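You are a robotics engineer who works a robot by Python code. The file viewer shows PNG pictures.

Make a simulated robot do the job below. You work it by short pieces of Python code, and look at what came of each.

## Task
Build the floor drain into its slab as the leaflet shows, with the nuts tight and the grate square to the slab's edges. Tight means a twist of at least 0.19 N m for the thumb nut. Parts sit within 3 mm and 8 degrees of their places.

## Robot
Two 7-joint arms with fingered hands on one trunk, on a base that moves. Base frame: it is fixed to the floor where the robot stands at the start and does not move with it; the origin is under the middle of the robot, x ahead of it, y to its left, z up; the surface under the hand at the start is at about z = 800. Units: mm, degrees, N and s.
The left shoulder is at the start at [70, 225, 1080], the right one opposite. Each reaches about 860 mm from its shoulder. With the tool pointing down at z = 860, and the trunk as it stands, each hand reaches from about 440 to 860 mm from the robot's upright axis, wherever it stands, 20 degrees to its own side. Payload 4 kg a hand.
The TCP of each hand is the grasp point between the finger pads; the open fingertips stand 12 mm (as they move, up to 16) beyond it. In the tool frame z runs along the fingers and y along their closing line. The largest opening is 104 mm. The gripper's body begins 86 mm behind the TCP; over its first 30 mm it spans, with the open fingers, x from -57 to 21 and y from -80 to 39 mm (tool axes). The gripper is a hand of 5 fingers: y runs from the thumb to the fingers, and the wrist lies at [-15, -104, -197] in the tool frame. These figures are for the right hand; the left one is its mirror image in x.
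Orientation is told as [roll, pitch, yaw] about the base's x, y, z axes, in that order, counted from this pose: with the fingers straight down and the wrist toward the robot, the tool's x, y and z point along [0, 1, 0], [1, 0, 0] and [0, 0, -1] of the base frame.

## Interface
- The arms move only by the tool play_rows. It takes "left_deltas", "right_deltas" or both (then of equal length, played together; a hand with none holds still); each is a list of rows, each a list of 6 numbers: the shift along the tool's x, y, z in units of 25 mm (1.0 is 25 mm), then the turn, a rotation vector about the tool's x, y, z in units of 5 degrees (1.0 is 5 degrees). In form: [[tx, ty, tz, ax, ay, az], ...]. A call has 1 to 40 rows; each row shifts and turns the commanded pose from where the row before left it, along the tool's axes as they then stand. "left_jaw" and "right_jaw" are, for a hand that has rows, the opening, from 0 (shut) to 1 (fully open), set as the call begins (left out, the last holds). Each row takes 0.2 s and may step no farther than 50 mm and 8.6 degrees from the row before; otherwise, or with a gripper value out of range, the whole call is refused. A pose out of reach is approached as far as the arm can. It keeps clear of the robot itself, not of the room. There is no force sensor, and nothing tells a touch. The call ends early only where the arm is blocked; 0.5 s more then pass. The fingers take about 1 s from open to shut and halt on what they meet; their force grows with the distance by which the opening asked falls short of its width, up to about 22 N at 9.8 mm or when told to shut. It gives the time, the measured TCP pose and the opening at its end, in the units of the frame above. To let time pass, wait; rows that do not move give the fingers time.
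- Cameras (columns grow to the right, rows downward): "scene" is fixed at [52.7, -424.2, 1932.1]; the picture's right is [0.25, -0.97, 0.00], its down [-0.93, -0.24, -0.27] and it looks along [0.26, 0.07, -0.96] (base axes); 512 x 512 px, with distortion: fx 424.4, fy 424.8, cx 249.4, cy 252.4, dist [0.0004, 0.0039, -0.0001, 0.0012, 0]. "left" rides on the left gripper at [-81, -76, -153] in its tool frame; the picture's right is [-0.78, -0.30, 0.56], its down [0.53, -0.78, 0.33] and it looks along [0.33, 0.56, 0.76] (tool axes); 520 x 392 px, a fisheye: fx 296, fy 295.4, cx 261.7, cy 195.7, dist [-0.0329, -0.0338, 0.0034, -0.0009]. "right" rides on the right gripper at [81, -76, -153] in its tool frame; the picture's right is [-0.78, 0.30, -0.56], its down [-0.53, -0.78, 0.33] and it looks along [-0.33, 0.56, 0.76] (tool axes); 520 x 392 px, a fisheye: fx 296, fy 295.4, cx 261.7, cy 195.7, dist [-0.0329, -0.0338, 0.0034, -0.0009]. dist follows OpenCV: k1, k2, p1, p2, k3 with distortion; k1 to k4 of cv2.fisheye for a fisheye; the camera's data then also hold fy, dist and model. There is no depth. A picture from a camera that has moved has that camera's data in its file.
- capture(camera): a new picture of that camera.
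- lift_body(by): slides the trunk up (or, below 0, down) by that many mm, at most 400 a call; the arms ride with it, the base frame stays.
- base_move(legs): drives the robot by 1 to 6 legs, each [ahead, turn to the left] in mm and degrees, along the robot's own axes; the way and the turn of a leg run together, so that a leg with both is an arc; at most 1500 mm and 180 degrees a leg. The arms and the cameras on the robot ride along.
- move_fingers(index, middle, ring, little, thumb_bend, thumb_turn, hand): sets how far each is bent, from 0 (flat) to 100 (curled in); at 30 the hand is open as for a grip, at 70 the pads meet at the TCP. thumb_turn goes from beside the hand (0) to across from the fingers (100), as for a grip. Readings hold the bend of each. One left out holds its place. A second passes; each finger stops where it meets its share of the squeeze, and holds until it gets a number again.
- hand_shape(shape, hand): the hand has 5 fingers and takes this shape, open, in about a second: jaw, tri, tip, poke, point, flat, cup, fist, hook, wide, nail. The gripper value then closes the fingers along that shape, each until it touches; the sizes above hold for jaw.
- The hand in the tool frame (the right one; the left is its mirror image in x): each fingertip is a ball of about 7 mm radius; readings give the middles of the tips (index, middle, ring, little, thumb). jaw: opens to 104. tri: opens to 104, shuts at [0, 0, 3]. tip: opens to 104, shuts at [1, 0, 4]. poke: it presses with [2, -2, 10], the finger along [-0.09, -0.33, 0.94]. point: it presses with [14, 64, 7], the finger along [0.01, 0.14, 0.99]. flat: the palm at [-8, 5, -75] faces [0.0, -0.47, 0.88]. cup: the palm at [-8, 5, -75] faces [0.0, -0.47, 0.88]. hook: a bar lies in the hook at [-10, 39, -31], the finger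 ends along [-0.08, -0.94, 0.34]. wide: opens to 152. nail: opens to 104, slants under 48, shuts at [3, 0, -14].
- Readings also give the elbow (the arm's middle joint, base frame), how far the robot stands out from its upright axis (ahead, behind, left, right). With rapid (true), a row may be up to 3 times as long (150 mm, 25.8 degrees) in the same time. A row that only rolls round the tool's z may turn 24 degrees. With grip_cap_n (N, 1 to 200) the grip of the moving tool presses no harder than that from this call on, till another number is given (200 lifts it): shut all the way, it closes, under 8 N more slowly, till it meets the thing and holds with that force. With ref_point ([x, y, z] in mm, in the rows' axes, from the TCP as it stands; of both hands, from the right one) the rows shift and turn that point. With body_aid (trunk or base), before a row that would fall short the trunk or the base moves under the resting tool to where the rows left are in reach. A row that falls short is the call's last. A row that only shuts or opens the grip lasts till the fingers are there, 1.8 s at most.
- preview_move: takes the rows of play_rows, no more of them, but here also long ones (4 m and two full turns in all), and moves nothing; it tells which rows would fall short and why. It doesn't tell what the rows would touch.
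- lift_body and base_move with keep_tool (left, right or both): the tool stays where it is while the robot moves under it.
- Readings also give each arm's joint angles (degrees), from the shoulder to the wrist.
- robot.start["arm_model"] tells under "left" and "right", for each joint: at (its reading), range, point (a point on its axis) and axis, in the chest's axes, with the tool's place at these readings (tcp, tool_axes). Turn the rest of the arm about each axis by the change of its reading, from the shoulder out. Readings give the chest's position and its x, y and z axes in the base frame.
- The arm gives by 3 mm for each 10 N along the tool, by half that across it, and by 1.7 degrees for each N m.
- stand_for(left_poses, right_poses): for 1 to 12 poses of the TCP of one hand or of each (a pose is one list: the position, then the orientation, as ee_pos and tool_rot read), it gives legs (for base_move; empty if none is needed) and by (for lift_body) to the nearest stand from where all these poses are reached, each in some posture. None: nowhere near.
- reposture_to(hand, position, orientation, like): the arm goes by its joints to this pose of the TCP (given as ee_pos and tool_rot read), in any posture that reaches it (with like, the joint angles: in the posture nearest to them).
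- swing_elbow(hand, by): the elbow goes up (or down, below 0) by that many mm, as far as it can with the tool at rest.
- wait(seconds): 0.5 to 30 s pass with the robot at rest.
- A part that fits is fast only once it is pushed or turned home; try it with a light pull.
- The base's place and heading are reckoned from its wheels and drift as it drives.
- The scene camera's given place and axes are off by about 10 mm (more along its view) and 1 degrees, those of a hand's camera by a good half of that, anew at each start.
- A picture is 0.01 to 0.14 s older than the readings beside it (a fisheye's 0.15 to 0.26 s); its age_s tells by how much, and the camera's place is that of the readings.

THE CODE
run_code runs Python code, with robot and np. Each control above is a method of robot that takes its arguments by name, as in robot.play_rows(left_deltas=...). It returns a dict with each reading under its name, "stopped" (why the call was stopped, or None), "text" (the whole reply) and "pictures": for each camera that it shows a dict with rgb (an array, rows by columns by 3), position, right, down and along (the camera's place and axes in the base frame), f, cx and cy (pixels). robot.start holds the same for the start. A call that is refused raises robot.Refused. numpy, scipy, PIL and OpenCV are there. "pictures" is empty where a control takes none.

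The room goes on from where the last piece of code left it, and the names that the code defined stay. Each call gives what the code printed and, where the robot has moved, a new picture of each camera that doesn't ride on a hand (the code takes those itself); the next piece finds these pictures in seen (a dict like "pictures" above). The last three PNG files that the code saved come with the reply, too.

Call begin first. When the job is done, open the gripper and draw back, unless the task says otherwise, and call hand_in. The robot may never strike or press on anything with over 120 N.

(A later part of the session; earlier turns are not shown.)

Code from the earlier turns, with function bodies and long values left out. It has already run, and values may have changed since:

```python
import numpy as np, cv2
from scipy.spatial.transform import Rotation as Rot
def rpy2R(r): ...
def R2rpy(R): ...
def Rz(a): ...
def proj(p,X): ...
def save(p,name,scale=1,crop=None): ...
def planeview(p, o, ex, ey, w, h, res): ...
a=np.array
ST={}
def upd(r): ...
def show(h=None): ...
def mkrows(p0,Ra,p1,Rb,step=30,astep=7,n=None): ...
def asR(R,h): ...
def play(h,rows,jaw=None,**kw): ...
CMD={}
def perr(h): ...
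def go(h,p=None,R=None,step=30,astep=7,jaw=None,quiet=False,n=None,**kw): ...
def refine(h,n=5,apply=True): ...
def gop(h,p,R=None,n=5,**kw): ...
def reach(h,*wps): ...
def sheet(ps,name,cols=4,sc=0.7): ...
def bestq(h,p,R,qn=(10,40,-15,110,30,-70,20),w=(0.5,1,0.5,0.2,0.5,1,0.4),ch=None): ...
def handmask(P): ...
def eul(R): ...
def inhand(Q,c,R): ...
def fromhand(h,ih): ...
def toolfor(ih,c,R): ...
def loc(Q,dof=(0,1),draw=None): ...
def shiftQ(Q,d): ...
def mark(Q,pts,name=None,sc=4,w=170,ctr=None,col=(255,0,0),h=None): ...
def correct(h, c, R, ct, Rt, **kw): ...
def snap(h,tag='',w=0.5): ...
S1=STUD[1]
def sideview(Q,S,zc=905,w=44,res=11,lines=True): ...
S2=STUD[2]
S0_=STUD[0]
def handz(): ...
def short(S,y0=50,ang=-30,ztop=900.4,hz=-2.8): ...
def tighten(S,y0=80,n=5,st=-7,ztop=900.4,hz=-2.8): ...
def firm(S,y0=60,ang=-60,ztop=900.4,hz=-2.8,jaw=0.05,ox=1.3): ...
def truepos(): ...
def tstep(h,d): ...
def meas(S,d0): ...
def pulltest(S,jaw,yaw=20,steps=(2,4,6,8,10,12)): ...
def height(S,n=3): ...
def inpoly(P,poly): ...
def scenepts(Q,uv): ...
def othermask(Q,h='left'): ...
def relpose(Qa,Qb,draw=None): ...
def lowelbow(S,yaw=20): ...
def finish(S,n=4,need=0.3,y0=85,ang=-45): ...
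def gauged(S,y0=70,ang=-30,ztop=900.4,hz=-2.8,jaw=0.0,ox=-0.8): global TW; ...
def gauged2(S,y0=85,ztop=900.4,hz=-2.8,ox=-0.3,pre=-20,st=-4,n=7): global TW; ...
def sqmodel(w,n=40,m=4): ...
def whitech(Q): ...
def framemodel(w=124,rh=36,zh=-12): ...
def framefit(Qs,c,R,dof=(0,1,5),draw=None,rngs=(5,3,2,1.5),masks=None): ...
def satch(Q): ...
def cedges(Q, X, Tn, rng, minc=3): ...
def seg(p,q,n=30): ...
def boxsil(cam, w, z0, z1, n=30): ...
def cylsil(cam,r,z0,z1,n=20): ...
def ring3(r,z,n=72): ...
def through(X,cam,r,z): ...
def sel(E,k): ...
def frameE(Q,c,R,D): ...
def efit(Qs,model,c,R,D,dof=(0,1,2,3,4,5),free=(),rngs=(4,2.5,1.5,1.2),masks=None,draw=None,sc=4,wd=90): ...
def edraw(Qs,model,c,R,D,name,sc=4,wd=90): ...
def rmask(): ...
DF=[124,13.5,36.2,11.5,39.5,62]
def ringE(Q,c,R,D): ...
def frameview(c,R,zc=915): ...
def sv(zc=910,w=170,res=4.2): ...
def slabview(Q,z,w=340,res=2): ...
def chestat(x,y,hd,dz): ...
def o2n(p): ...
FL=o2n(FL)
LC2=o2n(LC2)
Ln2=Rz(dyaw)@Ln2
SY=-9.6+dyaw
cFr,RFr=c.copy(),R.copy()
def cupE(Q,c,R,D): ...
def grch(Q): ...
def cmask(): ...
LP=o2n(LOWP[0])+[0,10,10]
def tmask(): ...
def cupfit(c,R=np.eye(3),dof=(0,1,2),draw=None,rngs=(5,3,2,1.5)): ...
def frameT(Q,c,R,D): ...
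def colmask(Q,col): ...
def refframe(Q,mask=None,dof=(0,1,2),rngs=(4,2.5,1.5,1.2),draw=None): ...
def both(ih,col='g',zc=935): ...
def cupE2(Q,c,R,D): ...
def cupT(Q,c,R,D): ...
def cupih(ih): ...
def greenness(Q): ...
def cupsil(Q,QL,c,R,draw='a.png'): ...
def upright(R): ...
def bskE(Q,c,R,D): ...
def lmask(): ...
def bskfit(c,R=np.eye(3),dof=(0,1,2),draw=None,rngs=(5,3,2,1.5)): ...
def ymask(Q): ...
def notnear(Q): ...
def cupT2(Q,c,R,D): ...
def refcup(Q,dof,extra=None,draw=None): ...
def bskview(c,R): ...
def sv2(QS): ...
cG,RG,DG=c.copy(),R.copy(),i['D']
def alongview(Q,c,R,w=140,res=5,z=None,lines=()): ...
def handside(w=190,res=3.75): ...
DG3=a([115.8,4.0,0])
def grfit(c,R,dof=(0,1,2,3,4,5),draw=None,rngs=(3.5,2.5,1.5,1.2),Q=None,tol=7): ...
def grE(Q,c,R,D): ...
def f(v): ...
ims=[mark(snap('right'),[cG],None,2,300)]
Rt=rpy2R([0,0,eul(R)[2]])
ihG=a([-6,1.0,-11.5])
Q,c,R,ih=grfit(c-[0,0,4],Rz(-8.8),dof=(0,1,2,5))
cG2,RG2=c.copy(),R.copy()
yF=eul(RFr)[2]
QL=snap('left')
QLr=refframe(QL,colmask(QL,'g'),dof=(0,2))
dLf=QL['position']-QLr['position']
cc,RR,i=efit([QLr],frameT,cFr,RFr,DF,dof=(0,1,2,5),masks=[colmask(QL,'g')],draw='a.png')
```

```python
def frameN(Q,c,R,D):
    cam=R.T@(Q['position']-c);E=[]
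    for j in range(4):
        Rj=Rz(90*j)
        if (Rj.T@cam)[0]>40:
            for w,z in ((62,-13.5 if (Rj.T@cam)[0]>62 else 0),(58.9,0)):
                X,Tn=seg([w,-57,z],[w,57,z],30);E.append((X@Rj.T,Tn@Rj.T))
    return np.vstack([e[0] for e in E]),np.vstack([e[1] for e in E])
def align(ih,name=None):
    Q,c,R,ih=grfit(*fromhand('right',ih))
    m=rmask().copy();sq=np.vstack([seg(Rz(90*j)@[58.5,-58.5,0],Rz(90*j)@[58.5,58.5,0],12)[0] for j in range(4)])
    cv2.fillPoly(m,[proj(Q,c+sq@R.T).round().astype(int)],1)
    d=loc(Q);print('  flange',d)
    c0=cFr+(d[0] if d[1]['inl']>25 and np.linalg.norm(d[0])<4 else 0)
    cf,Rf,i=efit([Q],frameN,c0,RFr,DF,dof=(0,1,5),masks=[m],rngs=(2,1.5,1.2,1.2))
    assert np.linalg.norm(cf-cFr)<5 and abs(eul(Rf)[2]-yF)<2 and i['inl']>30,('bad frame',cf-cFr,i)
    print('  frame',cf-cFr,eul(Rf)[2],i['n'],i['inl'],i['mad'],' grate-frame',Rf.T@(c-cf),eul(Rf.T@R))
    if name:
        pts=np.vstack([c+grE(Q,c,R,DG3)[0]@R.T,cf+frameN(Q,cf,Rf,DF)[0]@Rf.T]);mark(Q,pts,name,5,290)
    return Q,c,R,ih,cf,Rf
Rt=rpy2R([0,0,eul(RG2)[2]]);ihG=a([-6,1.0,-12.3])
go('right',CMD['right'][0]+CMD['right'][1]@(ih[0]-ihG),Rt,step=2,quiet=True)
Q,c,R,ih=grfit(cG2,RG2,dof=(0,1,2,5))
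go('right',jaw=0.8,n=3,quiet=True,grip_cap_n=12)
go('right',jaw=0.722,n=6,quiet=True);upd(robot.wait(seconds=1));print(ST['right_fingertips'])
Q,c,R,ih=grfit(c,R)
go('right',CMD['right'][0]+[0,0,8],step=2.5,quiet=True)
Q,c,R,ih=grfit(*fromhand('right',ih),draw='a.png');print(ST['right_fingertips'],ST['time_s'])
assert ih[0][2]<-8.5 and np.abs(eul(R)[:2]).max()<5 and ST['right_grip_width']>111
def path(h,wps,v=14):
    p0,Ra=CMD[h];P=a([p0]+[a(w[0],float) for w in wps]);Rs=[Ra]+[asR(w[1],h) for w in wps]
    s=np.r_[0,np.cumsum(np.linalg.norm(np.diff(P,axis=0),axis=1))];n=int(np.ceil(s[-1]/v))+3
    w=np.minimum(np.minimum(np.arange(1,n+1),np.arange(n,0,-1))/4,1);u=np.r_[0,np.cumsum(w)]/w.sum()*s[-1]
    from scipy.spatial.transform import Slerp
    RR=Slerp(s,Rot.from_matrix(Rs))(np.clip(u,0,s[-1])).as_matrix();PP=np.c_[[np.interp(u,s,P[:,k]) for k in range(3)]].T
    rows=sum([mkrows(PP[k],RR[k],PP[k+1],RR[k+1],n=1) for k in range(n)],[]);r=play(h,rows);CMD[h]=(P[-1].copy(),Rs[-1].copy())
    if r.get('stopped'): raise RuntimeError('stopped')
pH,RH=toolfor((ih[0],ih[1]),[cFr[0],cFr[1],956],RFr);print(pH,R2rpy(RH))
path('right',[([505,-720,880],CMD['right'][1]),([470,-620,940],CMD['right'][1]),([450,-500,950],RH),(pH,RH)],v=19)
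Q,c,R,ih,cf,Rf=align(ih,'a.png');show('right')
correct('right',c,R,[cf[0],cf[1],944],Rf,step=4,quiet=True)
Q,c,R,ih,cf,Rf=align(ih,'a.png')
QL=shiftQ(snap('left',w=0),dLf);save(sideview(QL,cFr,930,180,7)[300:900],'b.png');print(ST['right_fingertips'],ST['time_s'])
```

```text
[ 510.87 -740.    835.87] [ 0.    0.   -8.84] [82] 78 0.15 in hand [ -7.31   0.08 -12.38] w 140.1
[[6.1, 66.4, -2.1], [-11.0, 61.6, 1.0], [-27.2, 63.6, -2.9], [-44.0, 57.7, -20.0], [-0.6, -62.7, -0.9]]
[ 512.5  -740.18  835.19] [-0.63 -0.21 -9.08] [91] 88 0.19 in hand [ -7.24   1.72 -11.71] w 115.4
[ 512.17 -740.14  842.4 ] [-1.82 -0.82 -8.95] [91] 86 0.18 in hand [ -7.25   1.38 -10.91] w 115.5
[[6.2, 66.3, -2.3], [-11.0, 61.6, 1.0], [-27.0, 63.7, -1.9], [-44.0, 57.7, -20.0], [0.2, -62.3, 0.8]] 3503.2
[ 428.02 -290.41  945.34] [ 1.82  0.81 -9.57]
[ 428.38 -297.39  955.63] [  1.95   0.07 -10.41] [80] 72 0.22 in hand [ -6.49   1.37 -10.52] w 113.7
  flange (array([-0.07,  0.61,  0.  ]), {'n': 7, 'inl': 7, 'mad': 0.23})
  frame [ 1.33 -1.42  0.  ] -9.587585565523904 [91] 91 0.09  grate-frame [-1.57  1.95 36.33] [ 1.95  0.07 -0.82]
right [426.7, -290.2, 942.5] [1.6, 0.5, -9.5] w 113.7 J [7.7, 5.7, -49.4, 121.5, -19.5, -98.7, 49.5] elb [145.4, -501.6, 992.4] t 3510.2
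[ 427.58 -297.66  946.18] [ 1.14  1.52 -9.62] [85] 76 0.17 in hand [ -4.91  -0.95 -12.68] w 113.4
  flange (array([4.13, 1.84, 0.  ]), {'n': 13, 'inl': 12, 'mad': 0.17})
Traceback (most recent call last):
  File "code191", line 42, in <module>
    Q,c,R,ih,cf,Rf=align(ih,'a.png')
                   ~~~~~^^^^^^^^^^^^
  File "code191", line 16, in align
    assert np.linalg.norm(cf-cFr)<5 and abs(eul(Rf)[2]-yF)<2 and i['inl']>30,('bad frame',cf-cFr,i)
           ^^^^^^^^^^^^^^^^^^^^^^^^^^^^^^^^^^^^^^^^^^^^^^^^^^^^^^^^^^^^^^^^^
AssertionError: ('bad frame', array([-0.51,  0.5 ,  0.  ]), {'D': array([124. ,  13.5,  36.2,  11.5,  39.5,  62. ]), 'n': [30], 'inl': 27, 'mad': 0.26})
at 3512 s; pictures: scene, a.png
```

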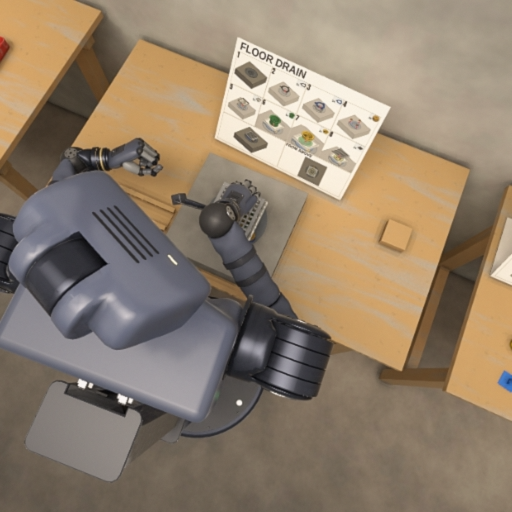

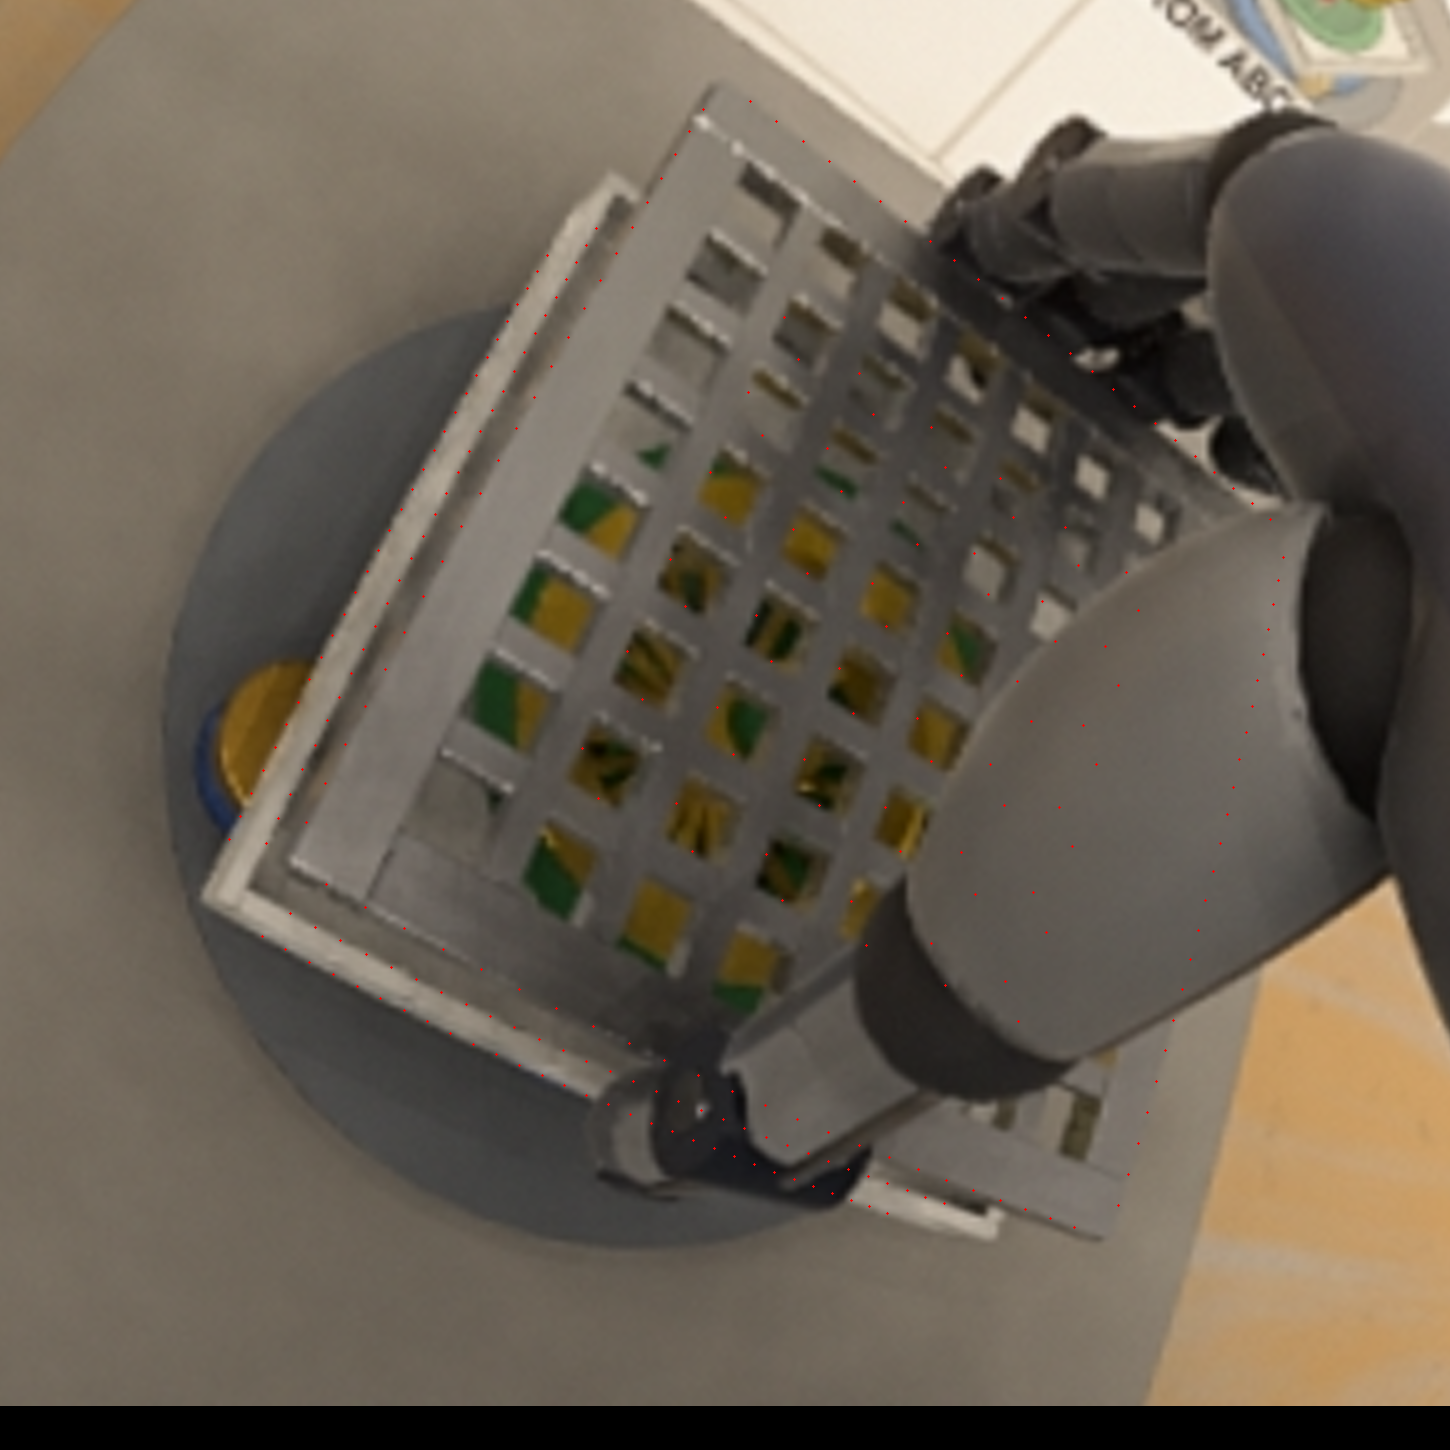

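```python
def align(ih,cf0,name=None):
    Q=snap('right',w=0);QL=shiftQ(snap('left',w=0),dLf)
    c,R=fromhand('right',ih);c,R,i=efit([Q],grE,c,R,DG3,rngs=(2.5,1.5,1.2),masks=[rmask()]);ih=inhand(Q,c,R);print(c,eul(R),i['n'],i['inl'],i['mad'],'in hand',ih[0],ST['right_grip_width'])
    m=rmask().copy();sq=np.vstack([seg(Rz(90*j)@[58.5,-58.5,0],Rz(90*j)@[58.5,58.5,0],12)[0] for j in range(4)])
    cv2.fillPoly(m,[proj(Q,c+sq@R.T).round().astype(int)],1)
    best=None
    for dx in (-1.5,0,1.5):
        for dy in (-1.5,0,1.5):
            cf,Rf,i=efit([Q],frameN,cf0+[dx,dy,0],RFr,DF,dof=(0,1,5),masks=[m],rngs=(2,1.2))
            if best is None or i['inl']>best[2]['inl']: best=(cf,Rf,i)
    cf,Rf,i=best
    print('  frame',cf-cFr,eul(Rf)[2],i['n'],i['inl'],i['mad'],' grate-frame',Rf.T@(c-cf),eul(Rf.T@R))
    im1=alongview(Q,cf,Rf,w=144,res=5,z=c[2],lines=(57.9,));im2=alongview(Q,cf,Rf,w=144,res=5,lines=(58.9,62))
    save(np.hstack([im1,im2]),'a.png')
    s=sideview(QL,cFr,930,190,7)[400:1000].copy();Rs=RFr
    save(s,'b.png');mark(QL,np.vstack([cFr+frameT(QL,cFr,RFr,DF)[0][:-20]@RFr.T,(c-cf+cFr)+grE(QL,c,R,DG3)[0]@R.T]),'c.png',8,170,h=90)
    return Q,QL,c,R,ih,cf,Rf
ihK=(a([-6.49,1.37,-10.5]),ih[1])
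Q,QL,c,R,ih,cf,Rf=align(ihK,cf);print(ST['right_fingertips'],ST['time_s'])
```

```text
[ 427.58 -297.65  946.21] [ 1.15  1.55 -9.61] [87] 78 0.16 in hand [ -4.9   -0.95 -12.7 ] 113.4
  frame [ 1.62 -2.46  0.  ] -9.689284547840487 [92] 91 0.07  grate-frame [-2.77  2.53 26.91] [1.15 1.55 0.08]
[[6.8, 65.6, -0.5], [-12.1, 62.5, 2.3], [-27.3, 63.2, -0.3], [-44.0, 57.7, -20.0], [-0.3, -64.4, -0.5]] 3512.0
at 3512 s; pictures: a.png, b.png, c.png
```

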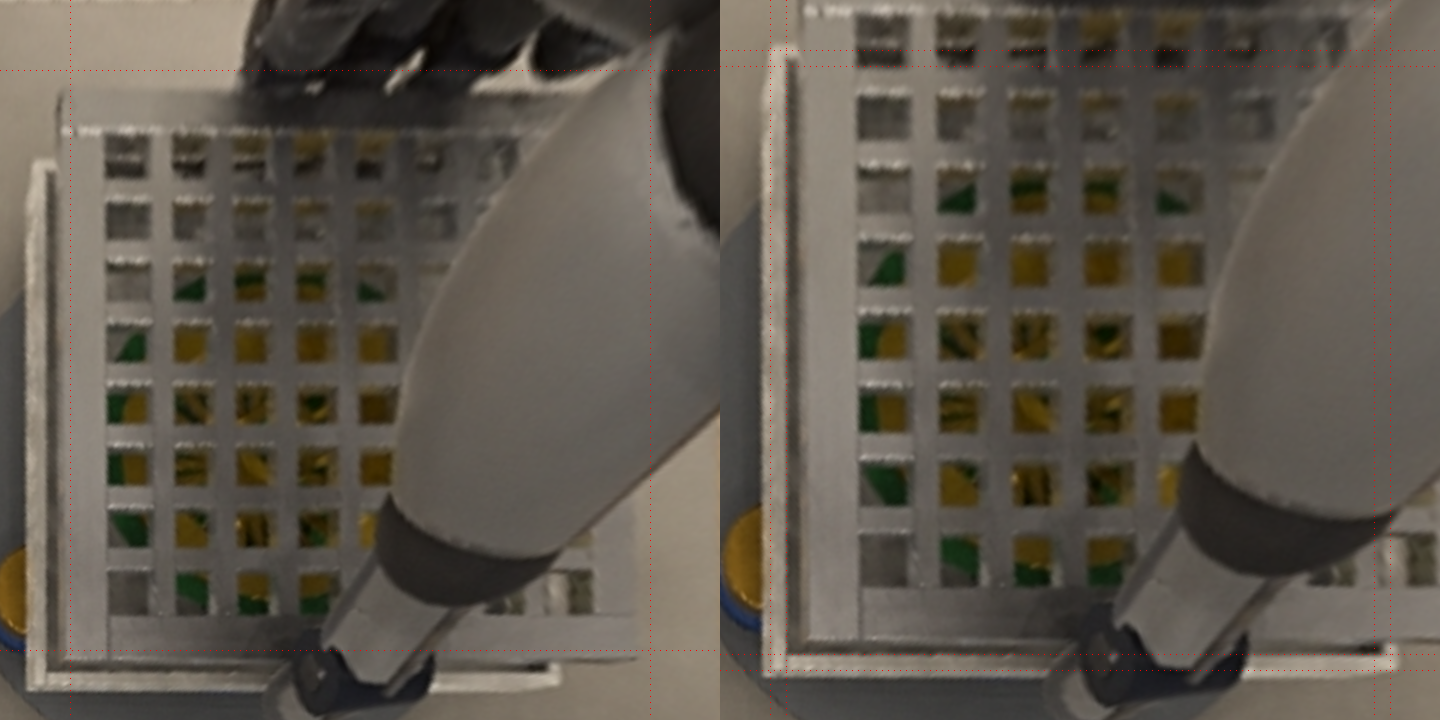

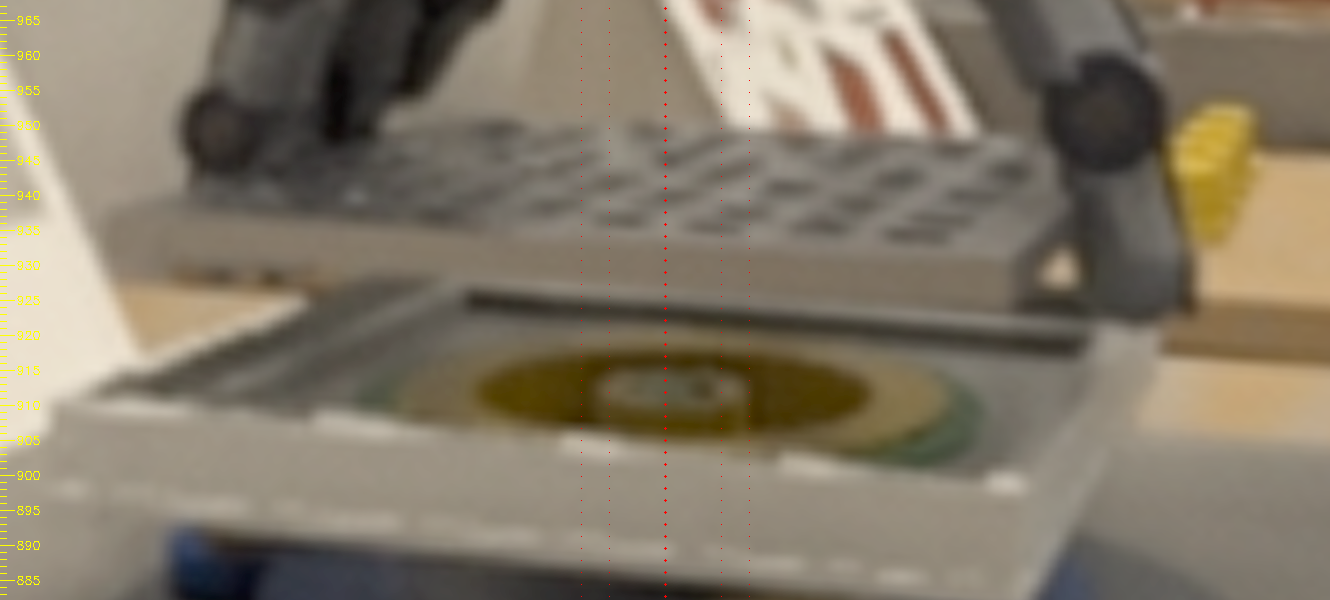

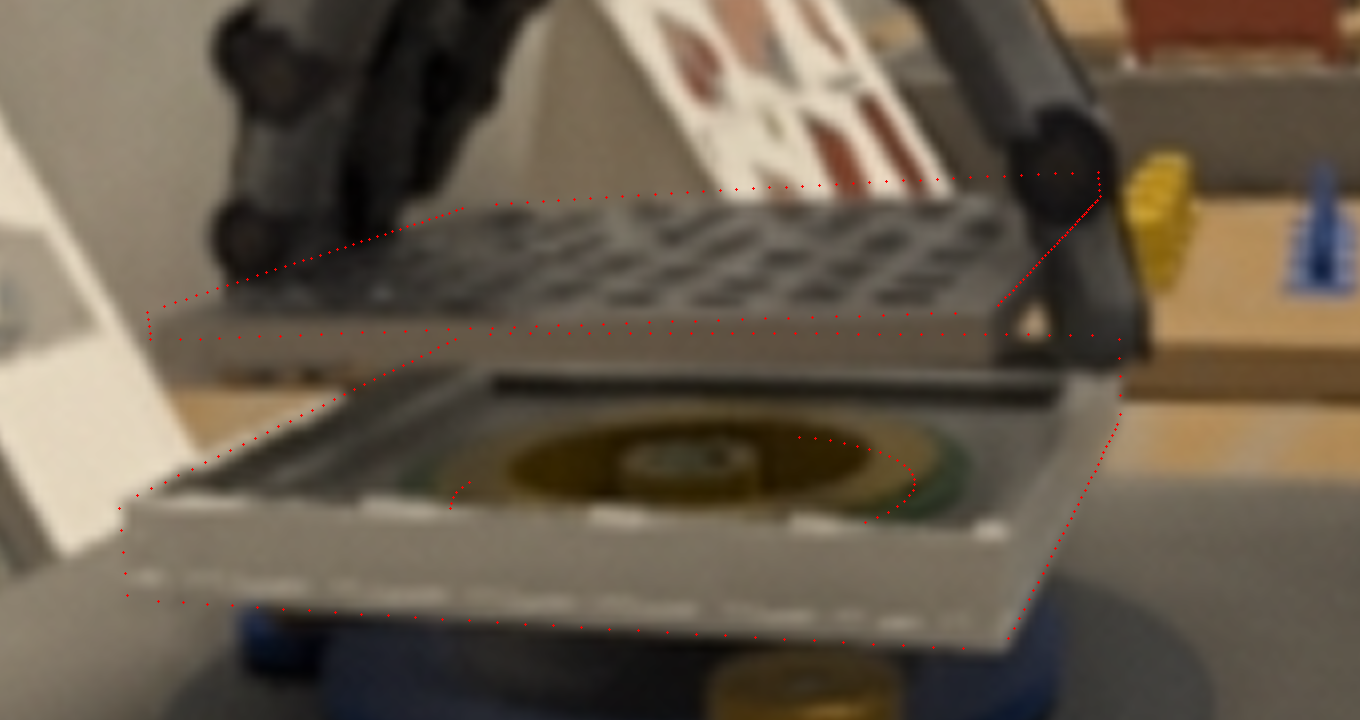

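```python
def frameO(Q,c,R,D):
    cam=R.T@(Q['position']-c);E=[]
    E.append(seg([-60,62,-13.7],[60,62,-13.7],40));E.append(seg([-62,60,-13.7],[-62,-10,-13.7],16));E.append(seg([62,62,-1],[62,62,-13],6));E.append(seg([-60,62,0],[60,62,0],1))
    E.append(seg([-62,62,-1],[-62,62,-13],6));E.append(seg([62,58,0],[62,20,0],8))
    return np.vstack([e[0] for e in E]),np.vstack([e[1] for e in E])
def grJ(Q,c,R,D):
    cam=R.T@(Q['position']-c);w=D[0]/2;t=D[1];E=[]
    if cam[2]>110:
        E=[seg([-w,w,-t*0.5],[w,w,-t*0.5],30),seg([-w,-w,-t*0.5],[-w,w,-t*0.5],30),seg([w,w,0],[w,25,0],10),seg([-w,-w,0],[-30,-w,0],8)]
        P=[];Tt=[]
        for ix in range(0,8):
            for iy in range(3,8):
                m=a([ix-3.5,iy-3.5,0])*12.55
                for ax,ii in ((0,ix),(1,iy)):
                    s=np.sign(cam[ax]-m[ax]);p=m.copy();p[ax]+=s*4.0
                    if 0<ii<7: P.append(p);Tt.append(np.eye(3)[1-ax])
        E.append((a(P),a(Tt)))
    else:
        E=[seg([-w,w,0],[w-15,w,0],30),seg([-w,w,-t],[w,w,-t],30),seg([-w+12,-w,0],[w-45,-w,0],20),seg([-w,w,-.5],[-w,w,-t+.5],5),seg([w,w,-.5],[w,w,-t+.5],5)]
    return np.vstack([e[0] for e in E]),np.vstack([e[1] for e in E])
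def align2(c,R,cf0):
    Q=snap('right');QL=snap('left',w=0)
    QL=shiftQ(QL,dLf);cl,_,i=efit([QL],frameO,cFr,RFr,DF,dof=(0,2),rngs=(2,1.5,1.2));QL=shiftQ(QL,cl-cFr);print('  left ref',cl-cFr,i['inl'],i['mad'])
    m=rmask().copy();sq=np.vstack([seg(Rz(90*j)@[58.5,-58.5,0],Rz(90*j)@[58.5,58.5,0],12)[0] for j in range(4)])
    cv2.fillPoly(m,[proj(Q,c+(cf0-cFr)+sq@R.T).round().astype(int)],1);best=None
    for dx in (-1.2,0,1.2):
        for dy in (-1.2,0,1.2):
            cf,Rf,i=efit([Q],frameN,cf0+[dx,dy,0],RFr,DF,dof=(0,1,5),masks=[m],rngs=(2,1.2))
            if best is None or i['inl']>best[2]['inl']: best=(cf,Rf,i)
    cf,Rf,i=best;print('  right ref',cf-cFr,eul(Rf)[2],i['inl'],i['mad']);Q=shiftQ(Q,cf-cFr)
    c,R,i=efit([Q,QL],grJ,c,R,[115.8,5.7],rngs=(3,2,1.5,1.2),masks=[rmask(),None])
    print('grate-frame',Rf.T@(c-cFr),eul(Rf.T@R),i['n'],i['inl'],i['mad'],'w',ST['right_grip_width'],'perr',perr('right')[0],ST['time_s'])
    im1=alongview(Q,cFr,Rf,w=144,res=5,z=c[2],lines=(57.9,));im2=alongview(Q,cFr,Rf,w=144,res=5,lines=(58.9,62));save(np.hstack([im1,im2]),'a.png')
    Qg=dict(QL);Qg['rgb']=np.clip(255*(QL['rgb']/255.)**0.7,0,255).astype(np.uint8)
    i1=mark(Qg,np.vstack([cFr+frameO(QL,cFr,Rf,DF)[0]@Rf.T,c+grJ(QL,c,R,[115.8,5.7])[0]@R.T]),None,9,160,ctr=cFr+[0,20,5],h=70);i2=mark(Qg,[cFr],None,9,160,ctr=cFr+[0,20,5],h=70)
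    save(np.vstack([i1,i2]),'b.png')
    return Q,QL,c,R,cf,Rf
go('right',CMD['right'][0]+Rf@a([1.3,-1.2,0])+[0,0,-4.5],step=2,quiet=True)
Q,QL,c,R,cf,Rf=align2(cFr+[0,0,19.5],Rf,cf)
```

```text
left ref [-0.46  0.    0.5 ] 60 0.11
  right ref [ 1.24 -1.45  0.  ] -9.750158274894616 90 0.07
grate-frame [ 0.31 -0.17 20.78] [-0.49  0.09  0.35] [93, 52] 123 0.26 w 113.7 perr [-1.47  0.35 -1.79] 3513.6
at 3514 s; pictures: scene, a.png, b.png
```

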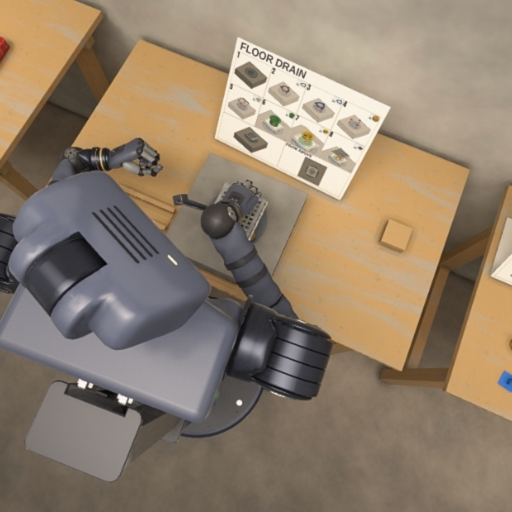

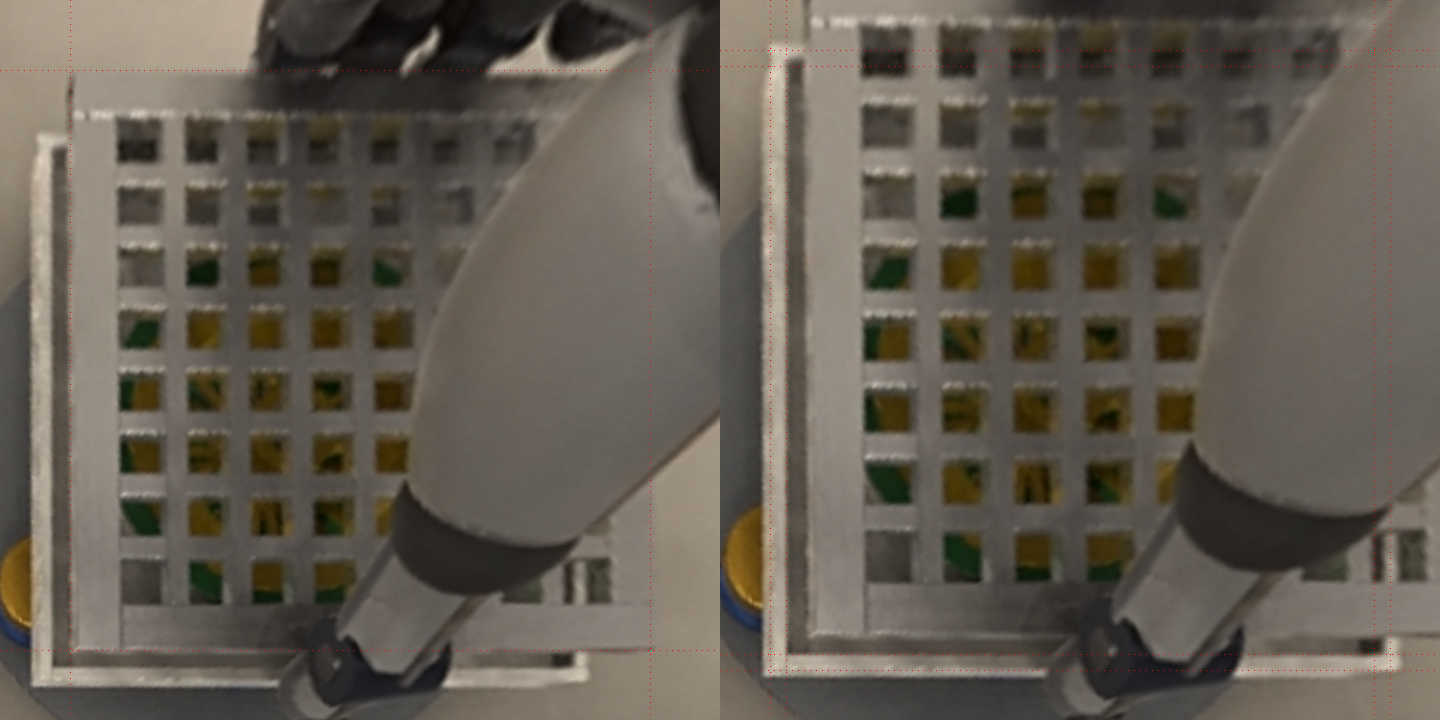

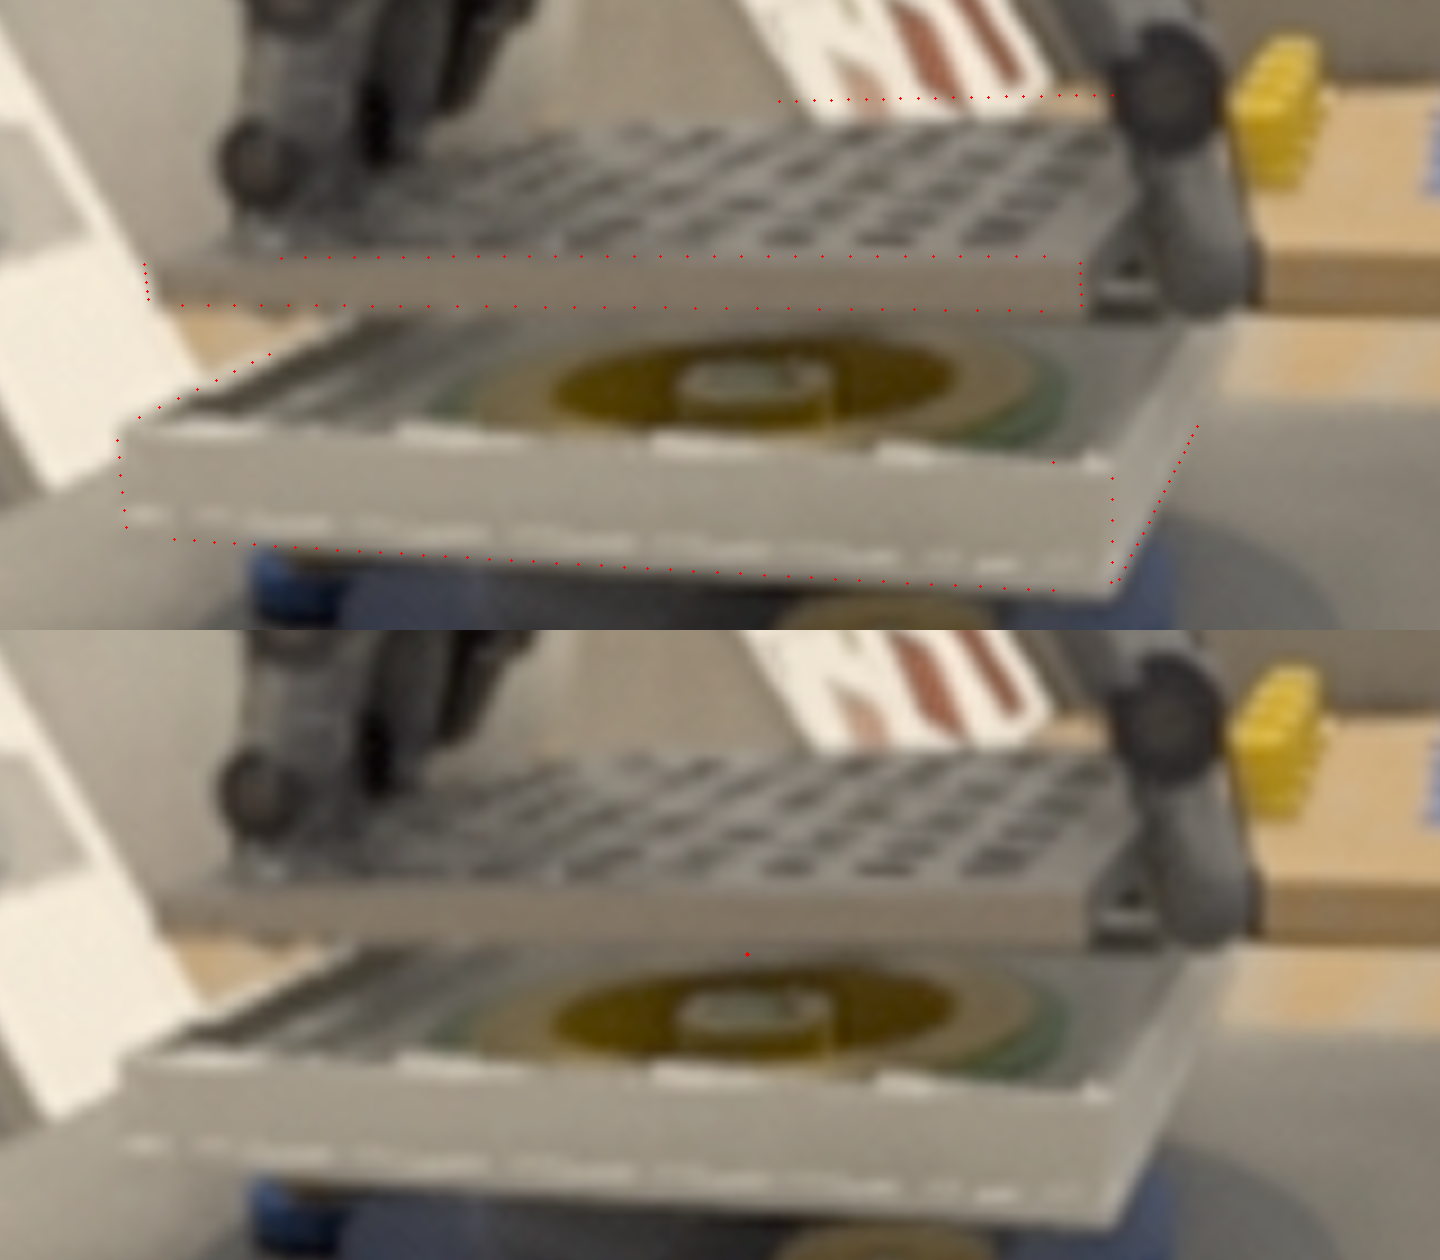

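```python
go('right',jaw=0.83,n=3,quiet=True)
Q=shiftQ(snap('right'),cf-cFr);QL=shiftQ(snap('left',w=0),dLf);print(ST['right_grip_width'])
save(np.hstack([alongview(Q,cFr,Rf,w=144,res=5,lines=(57.9,62)),alongview(Q,cFr,Rf,w=144,res=5)]),'a.png')
Qg=dict(QL);Qg['rgb']=np.clip(255*(QL['rgb']/255.)**0.7,0,255).astype(np.uint8);mark(Qg,[cFr],'b.png',9,160,ctr=cFr+[0,20,0],h=90);
```

```text
126.1
at 3516 s; pictures: scene, a.png, b.png
```

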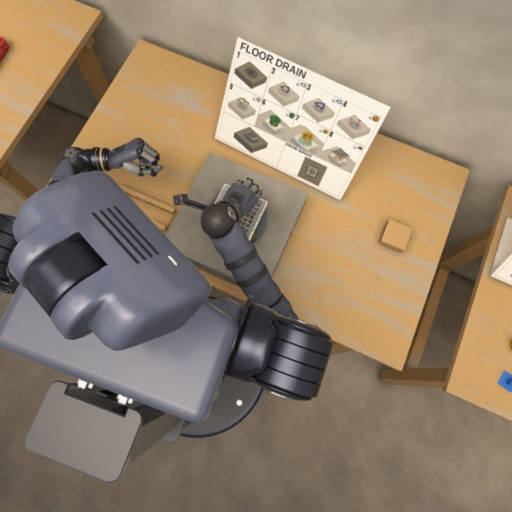

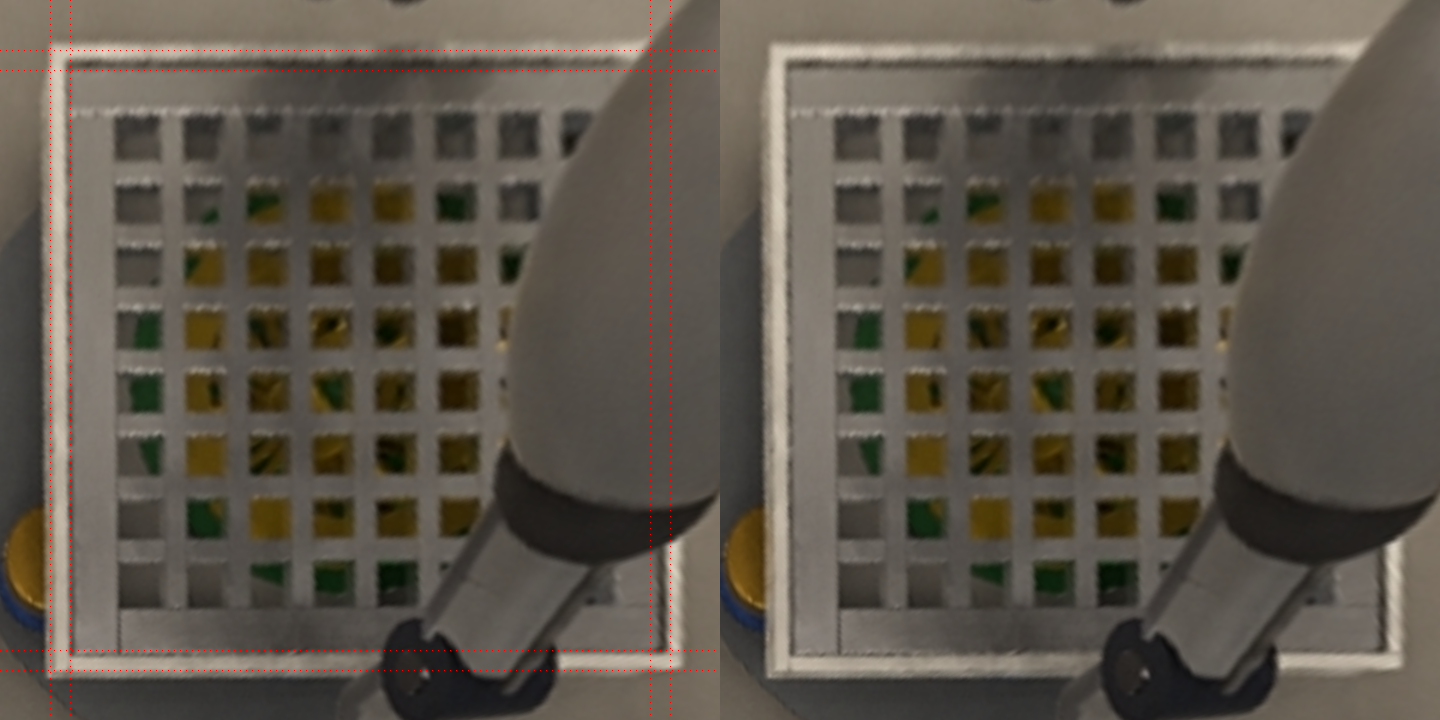

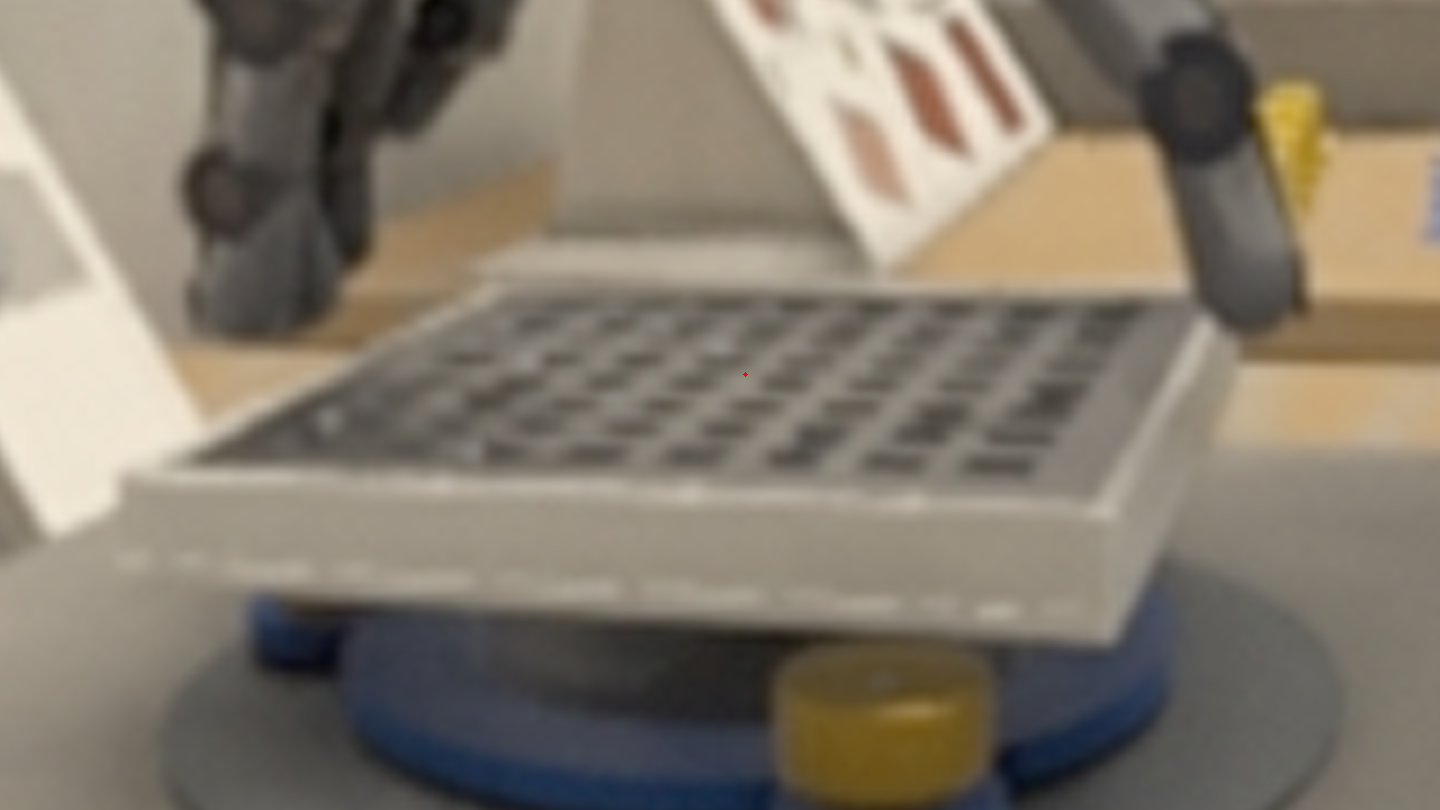

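```python
go('right',CMD['right'][0]+[0,0,30],step=8,quiet=True,grip_cap_n=200);go('right',[410,-340,1030],[0,0,5],quiet=True);refine('right',4)
Q=snap('right');show('right')
def slabE(Q,c,R,D):
    E=[]
    for j in range(4):
        X,Tn=seg([150,-150,0],[150,150,0],50);E.append((X@Rz(90*j).T,Tn@Rz(90*j).T))
    return np.vstack([e[0] for e in E]),np.vstack([e[1] for e in E])
def boxE(Q,c,R,D):
    E=boxsil(R.T@(Q['position']-c),124,0,-13.7);return np.vstack([e[0] for e in E]),np.vstack([e[1] for e in E])
hm=handmask(Q)
cs_,Rs_,i=efit([Q],slabE,[FL[0],FL[1],874.5],Rz(SY),[0],dof=(0,1,5),masks=[hm],rngs=(4,2.5,1.5,1.2));print('slab',cs_,eul(Rs_)[2],i['inl'],i['mad'])
cf,Rf,i=efit([Q],boxE,cFr,RFr,[0],dof=(0,1,5),masks=[hm],rngs=(3,2,1.5,1.2));print('frame',cf,eul(Rf)[2],i['inl'],i['mad'])
cg,Rg,i=efit([Q],grE,cf,Rf,DG3,dof=(0,1,5),masks=[hm],rngs=(1.5,1.2));print('grate',cg,eul(Rg)[2],i['inl'],i['mad'])
save(np.hstack([alongview(Q,cs_,Rs_,w=340,res=2.1,lines=(150,)),alongview(Q,[cs_[0],cs_[1],919.3],Rs_,w=170,res=4.2,lines=(62,))]),'a.png')
QL=snap('left',w=0);save(QL,'b.png',5,crop=(290,130,520,290))
```

```text
right [409.6, -340.7, 1027.9] [-0.4, -0.3, 5.0] w 126.1 J [14.4, 12.5, -42.5, 138.9, -2.6, -110.3, 34.6] elb [176.1, -547.4, 1007.9] t 3521.1
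slab [ 427.13 -297.61  874.5 ] -9.144206991534947 104 0.2
frame [ 428.1 -298.8  919.3] -9.368803148687977 114 0.07
grate [ 427.29 -298.33  919.3 ] -9.27094101247778 94 0.19
at 3521 s; pictures: scene, a.png, b.png
```

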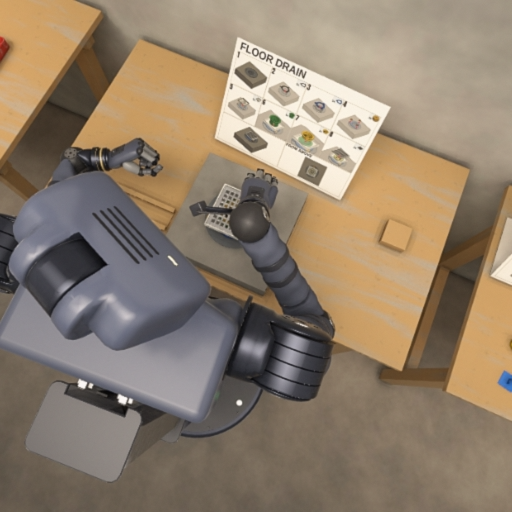

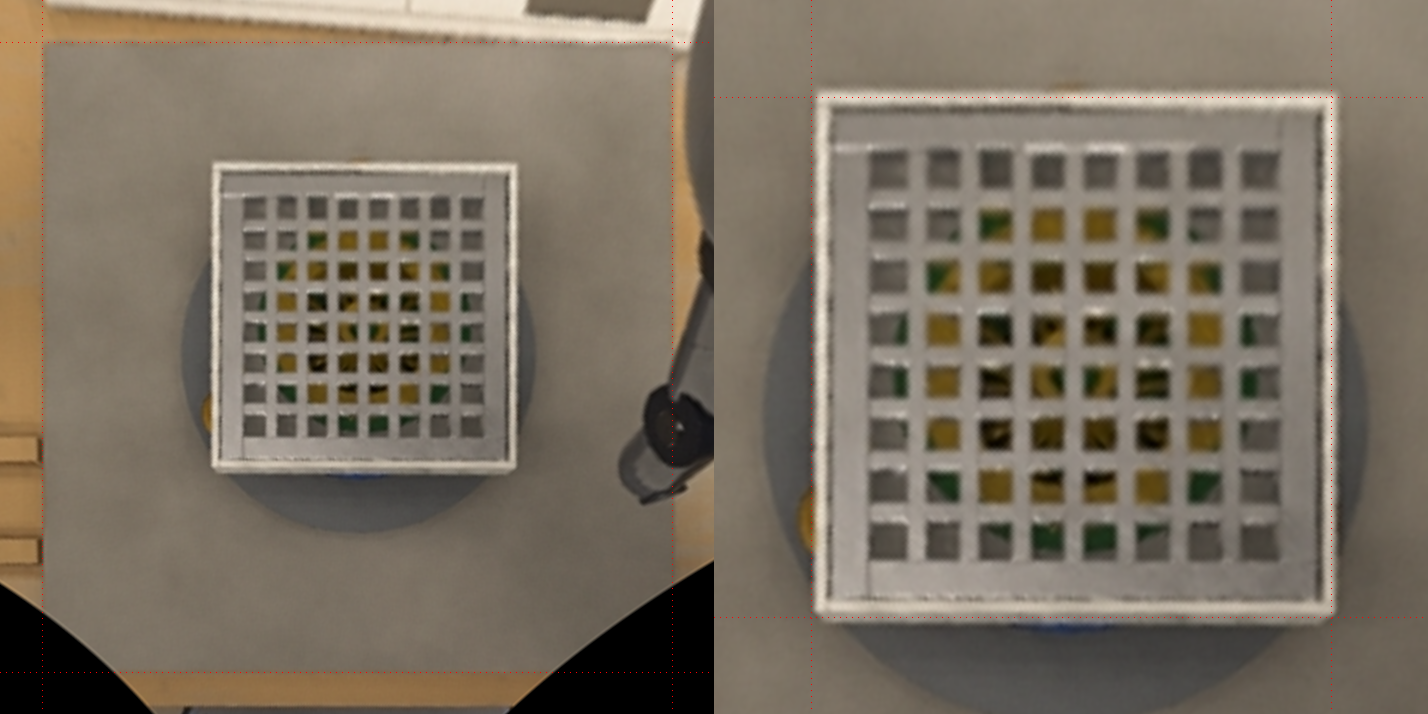

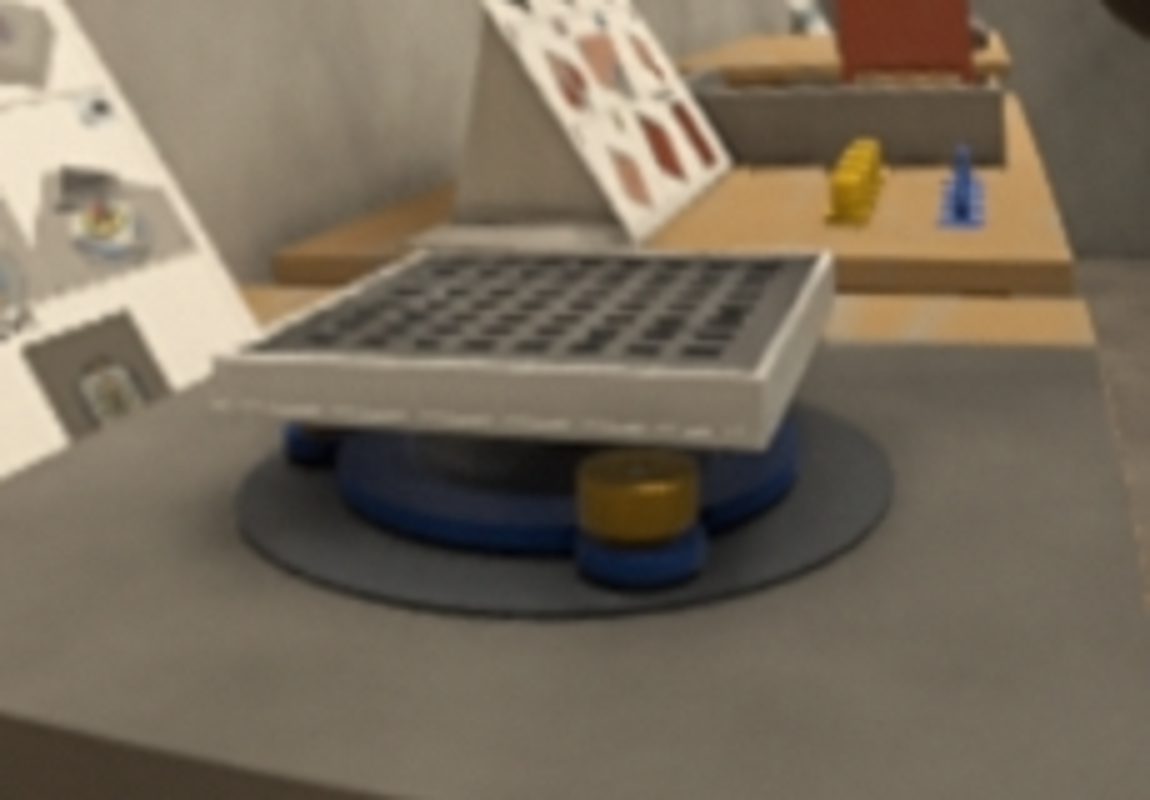

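```python
upd(robot.hand_shape(shape='fist',hand='right'))
go('right',[440,-540,1010],[20,-25,25],quiet=True);gop('right',[470,-515,937],[40,-45,35])
QS=snap('right');QL=snap('left',w=0)
St=[o2n(np.r_[S[:2],900]) for S in (S0_,S1,S2)]
ims=[sideview(QS,St[0],892,44,10),sideview(QL,St[1],892,44,10),sideview(QS,St[2],892,44,10)];sheet(ims,'b.png',3,1)
go('right',[440,-540,1010],[20,-25,25],quiet=True);go('right',[450,-560,1100],[0,-10,5],quiet=True)
go('left',LP+[0,40,70],quiet=True);go('left',[480,20,1100],[-10,-20,-20],quiet=True)
upd(robot.hand_shape(shape='jaw',hand='left'));upd(robot.hand_shape(shape='jaw',hand='right'))
Qa=snap('left');Qb=snap('right',w=0);save(np.hstack([Qa['rgb'],Qb['rgb']]),'a.png',1.44)
L0=np.mean(LC2,0) if np.ndim(LC2)==2 else LC2;ex=np.cross([0,0,1],Ln2);ex/=np.linalg.norm(ex);ey=np.cross(ex,Ln2)
if ex[1]>0: ex=-ex
if ey[2]>0: ey=-ey
save(planeview(Q,L0,ex,ey,440,330,3),'c.png');show();print(ST['stands out'])
```

```text
left [482.9, 22.1, 1100.0] [-10.4, -19.9, -20.1] w 96.7 J [-23.8, 51.4, 28.6, 135.0, 66.9, -55.5, 7.6] elb [78.1, 237.0, 1128.2] t 3540.7
right [451.4, -559.5, 1099.6] [0.2, -10.0, 5.1] w 98.2 J [3.0, 67.1, -4.2, 140.5, 44.3, -70.2, 41.1] elb [90.9, -786.6, 1189.9] t 3540.7
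[512.0, 270.0, 567.0, 608.0]
at 3542 s; pictures: scene, b.png, a.png, c.png
```

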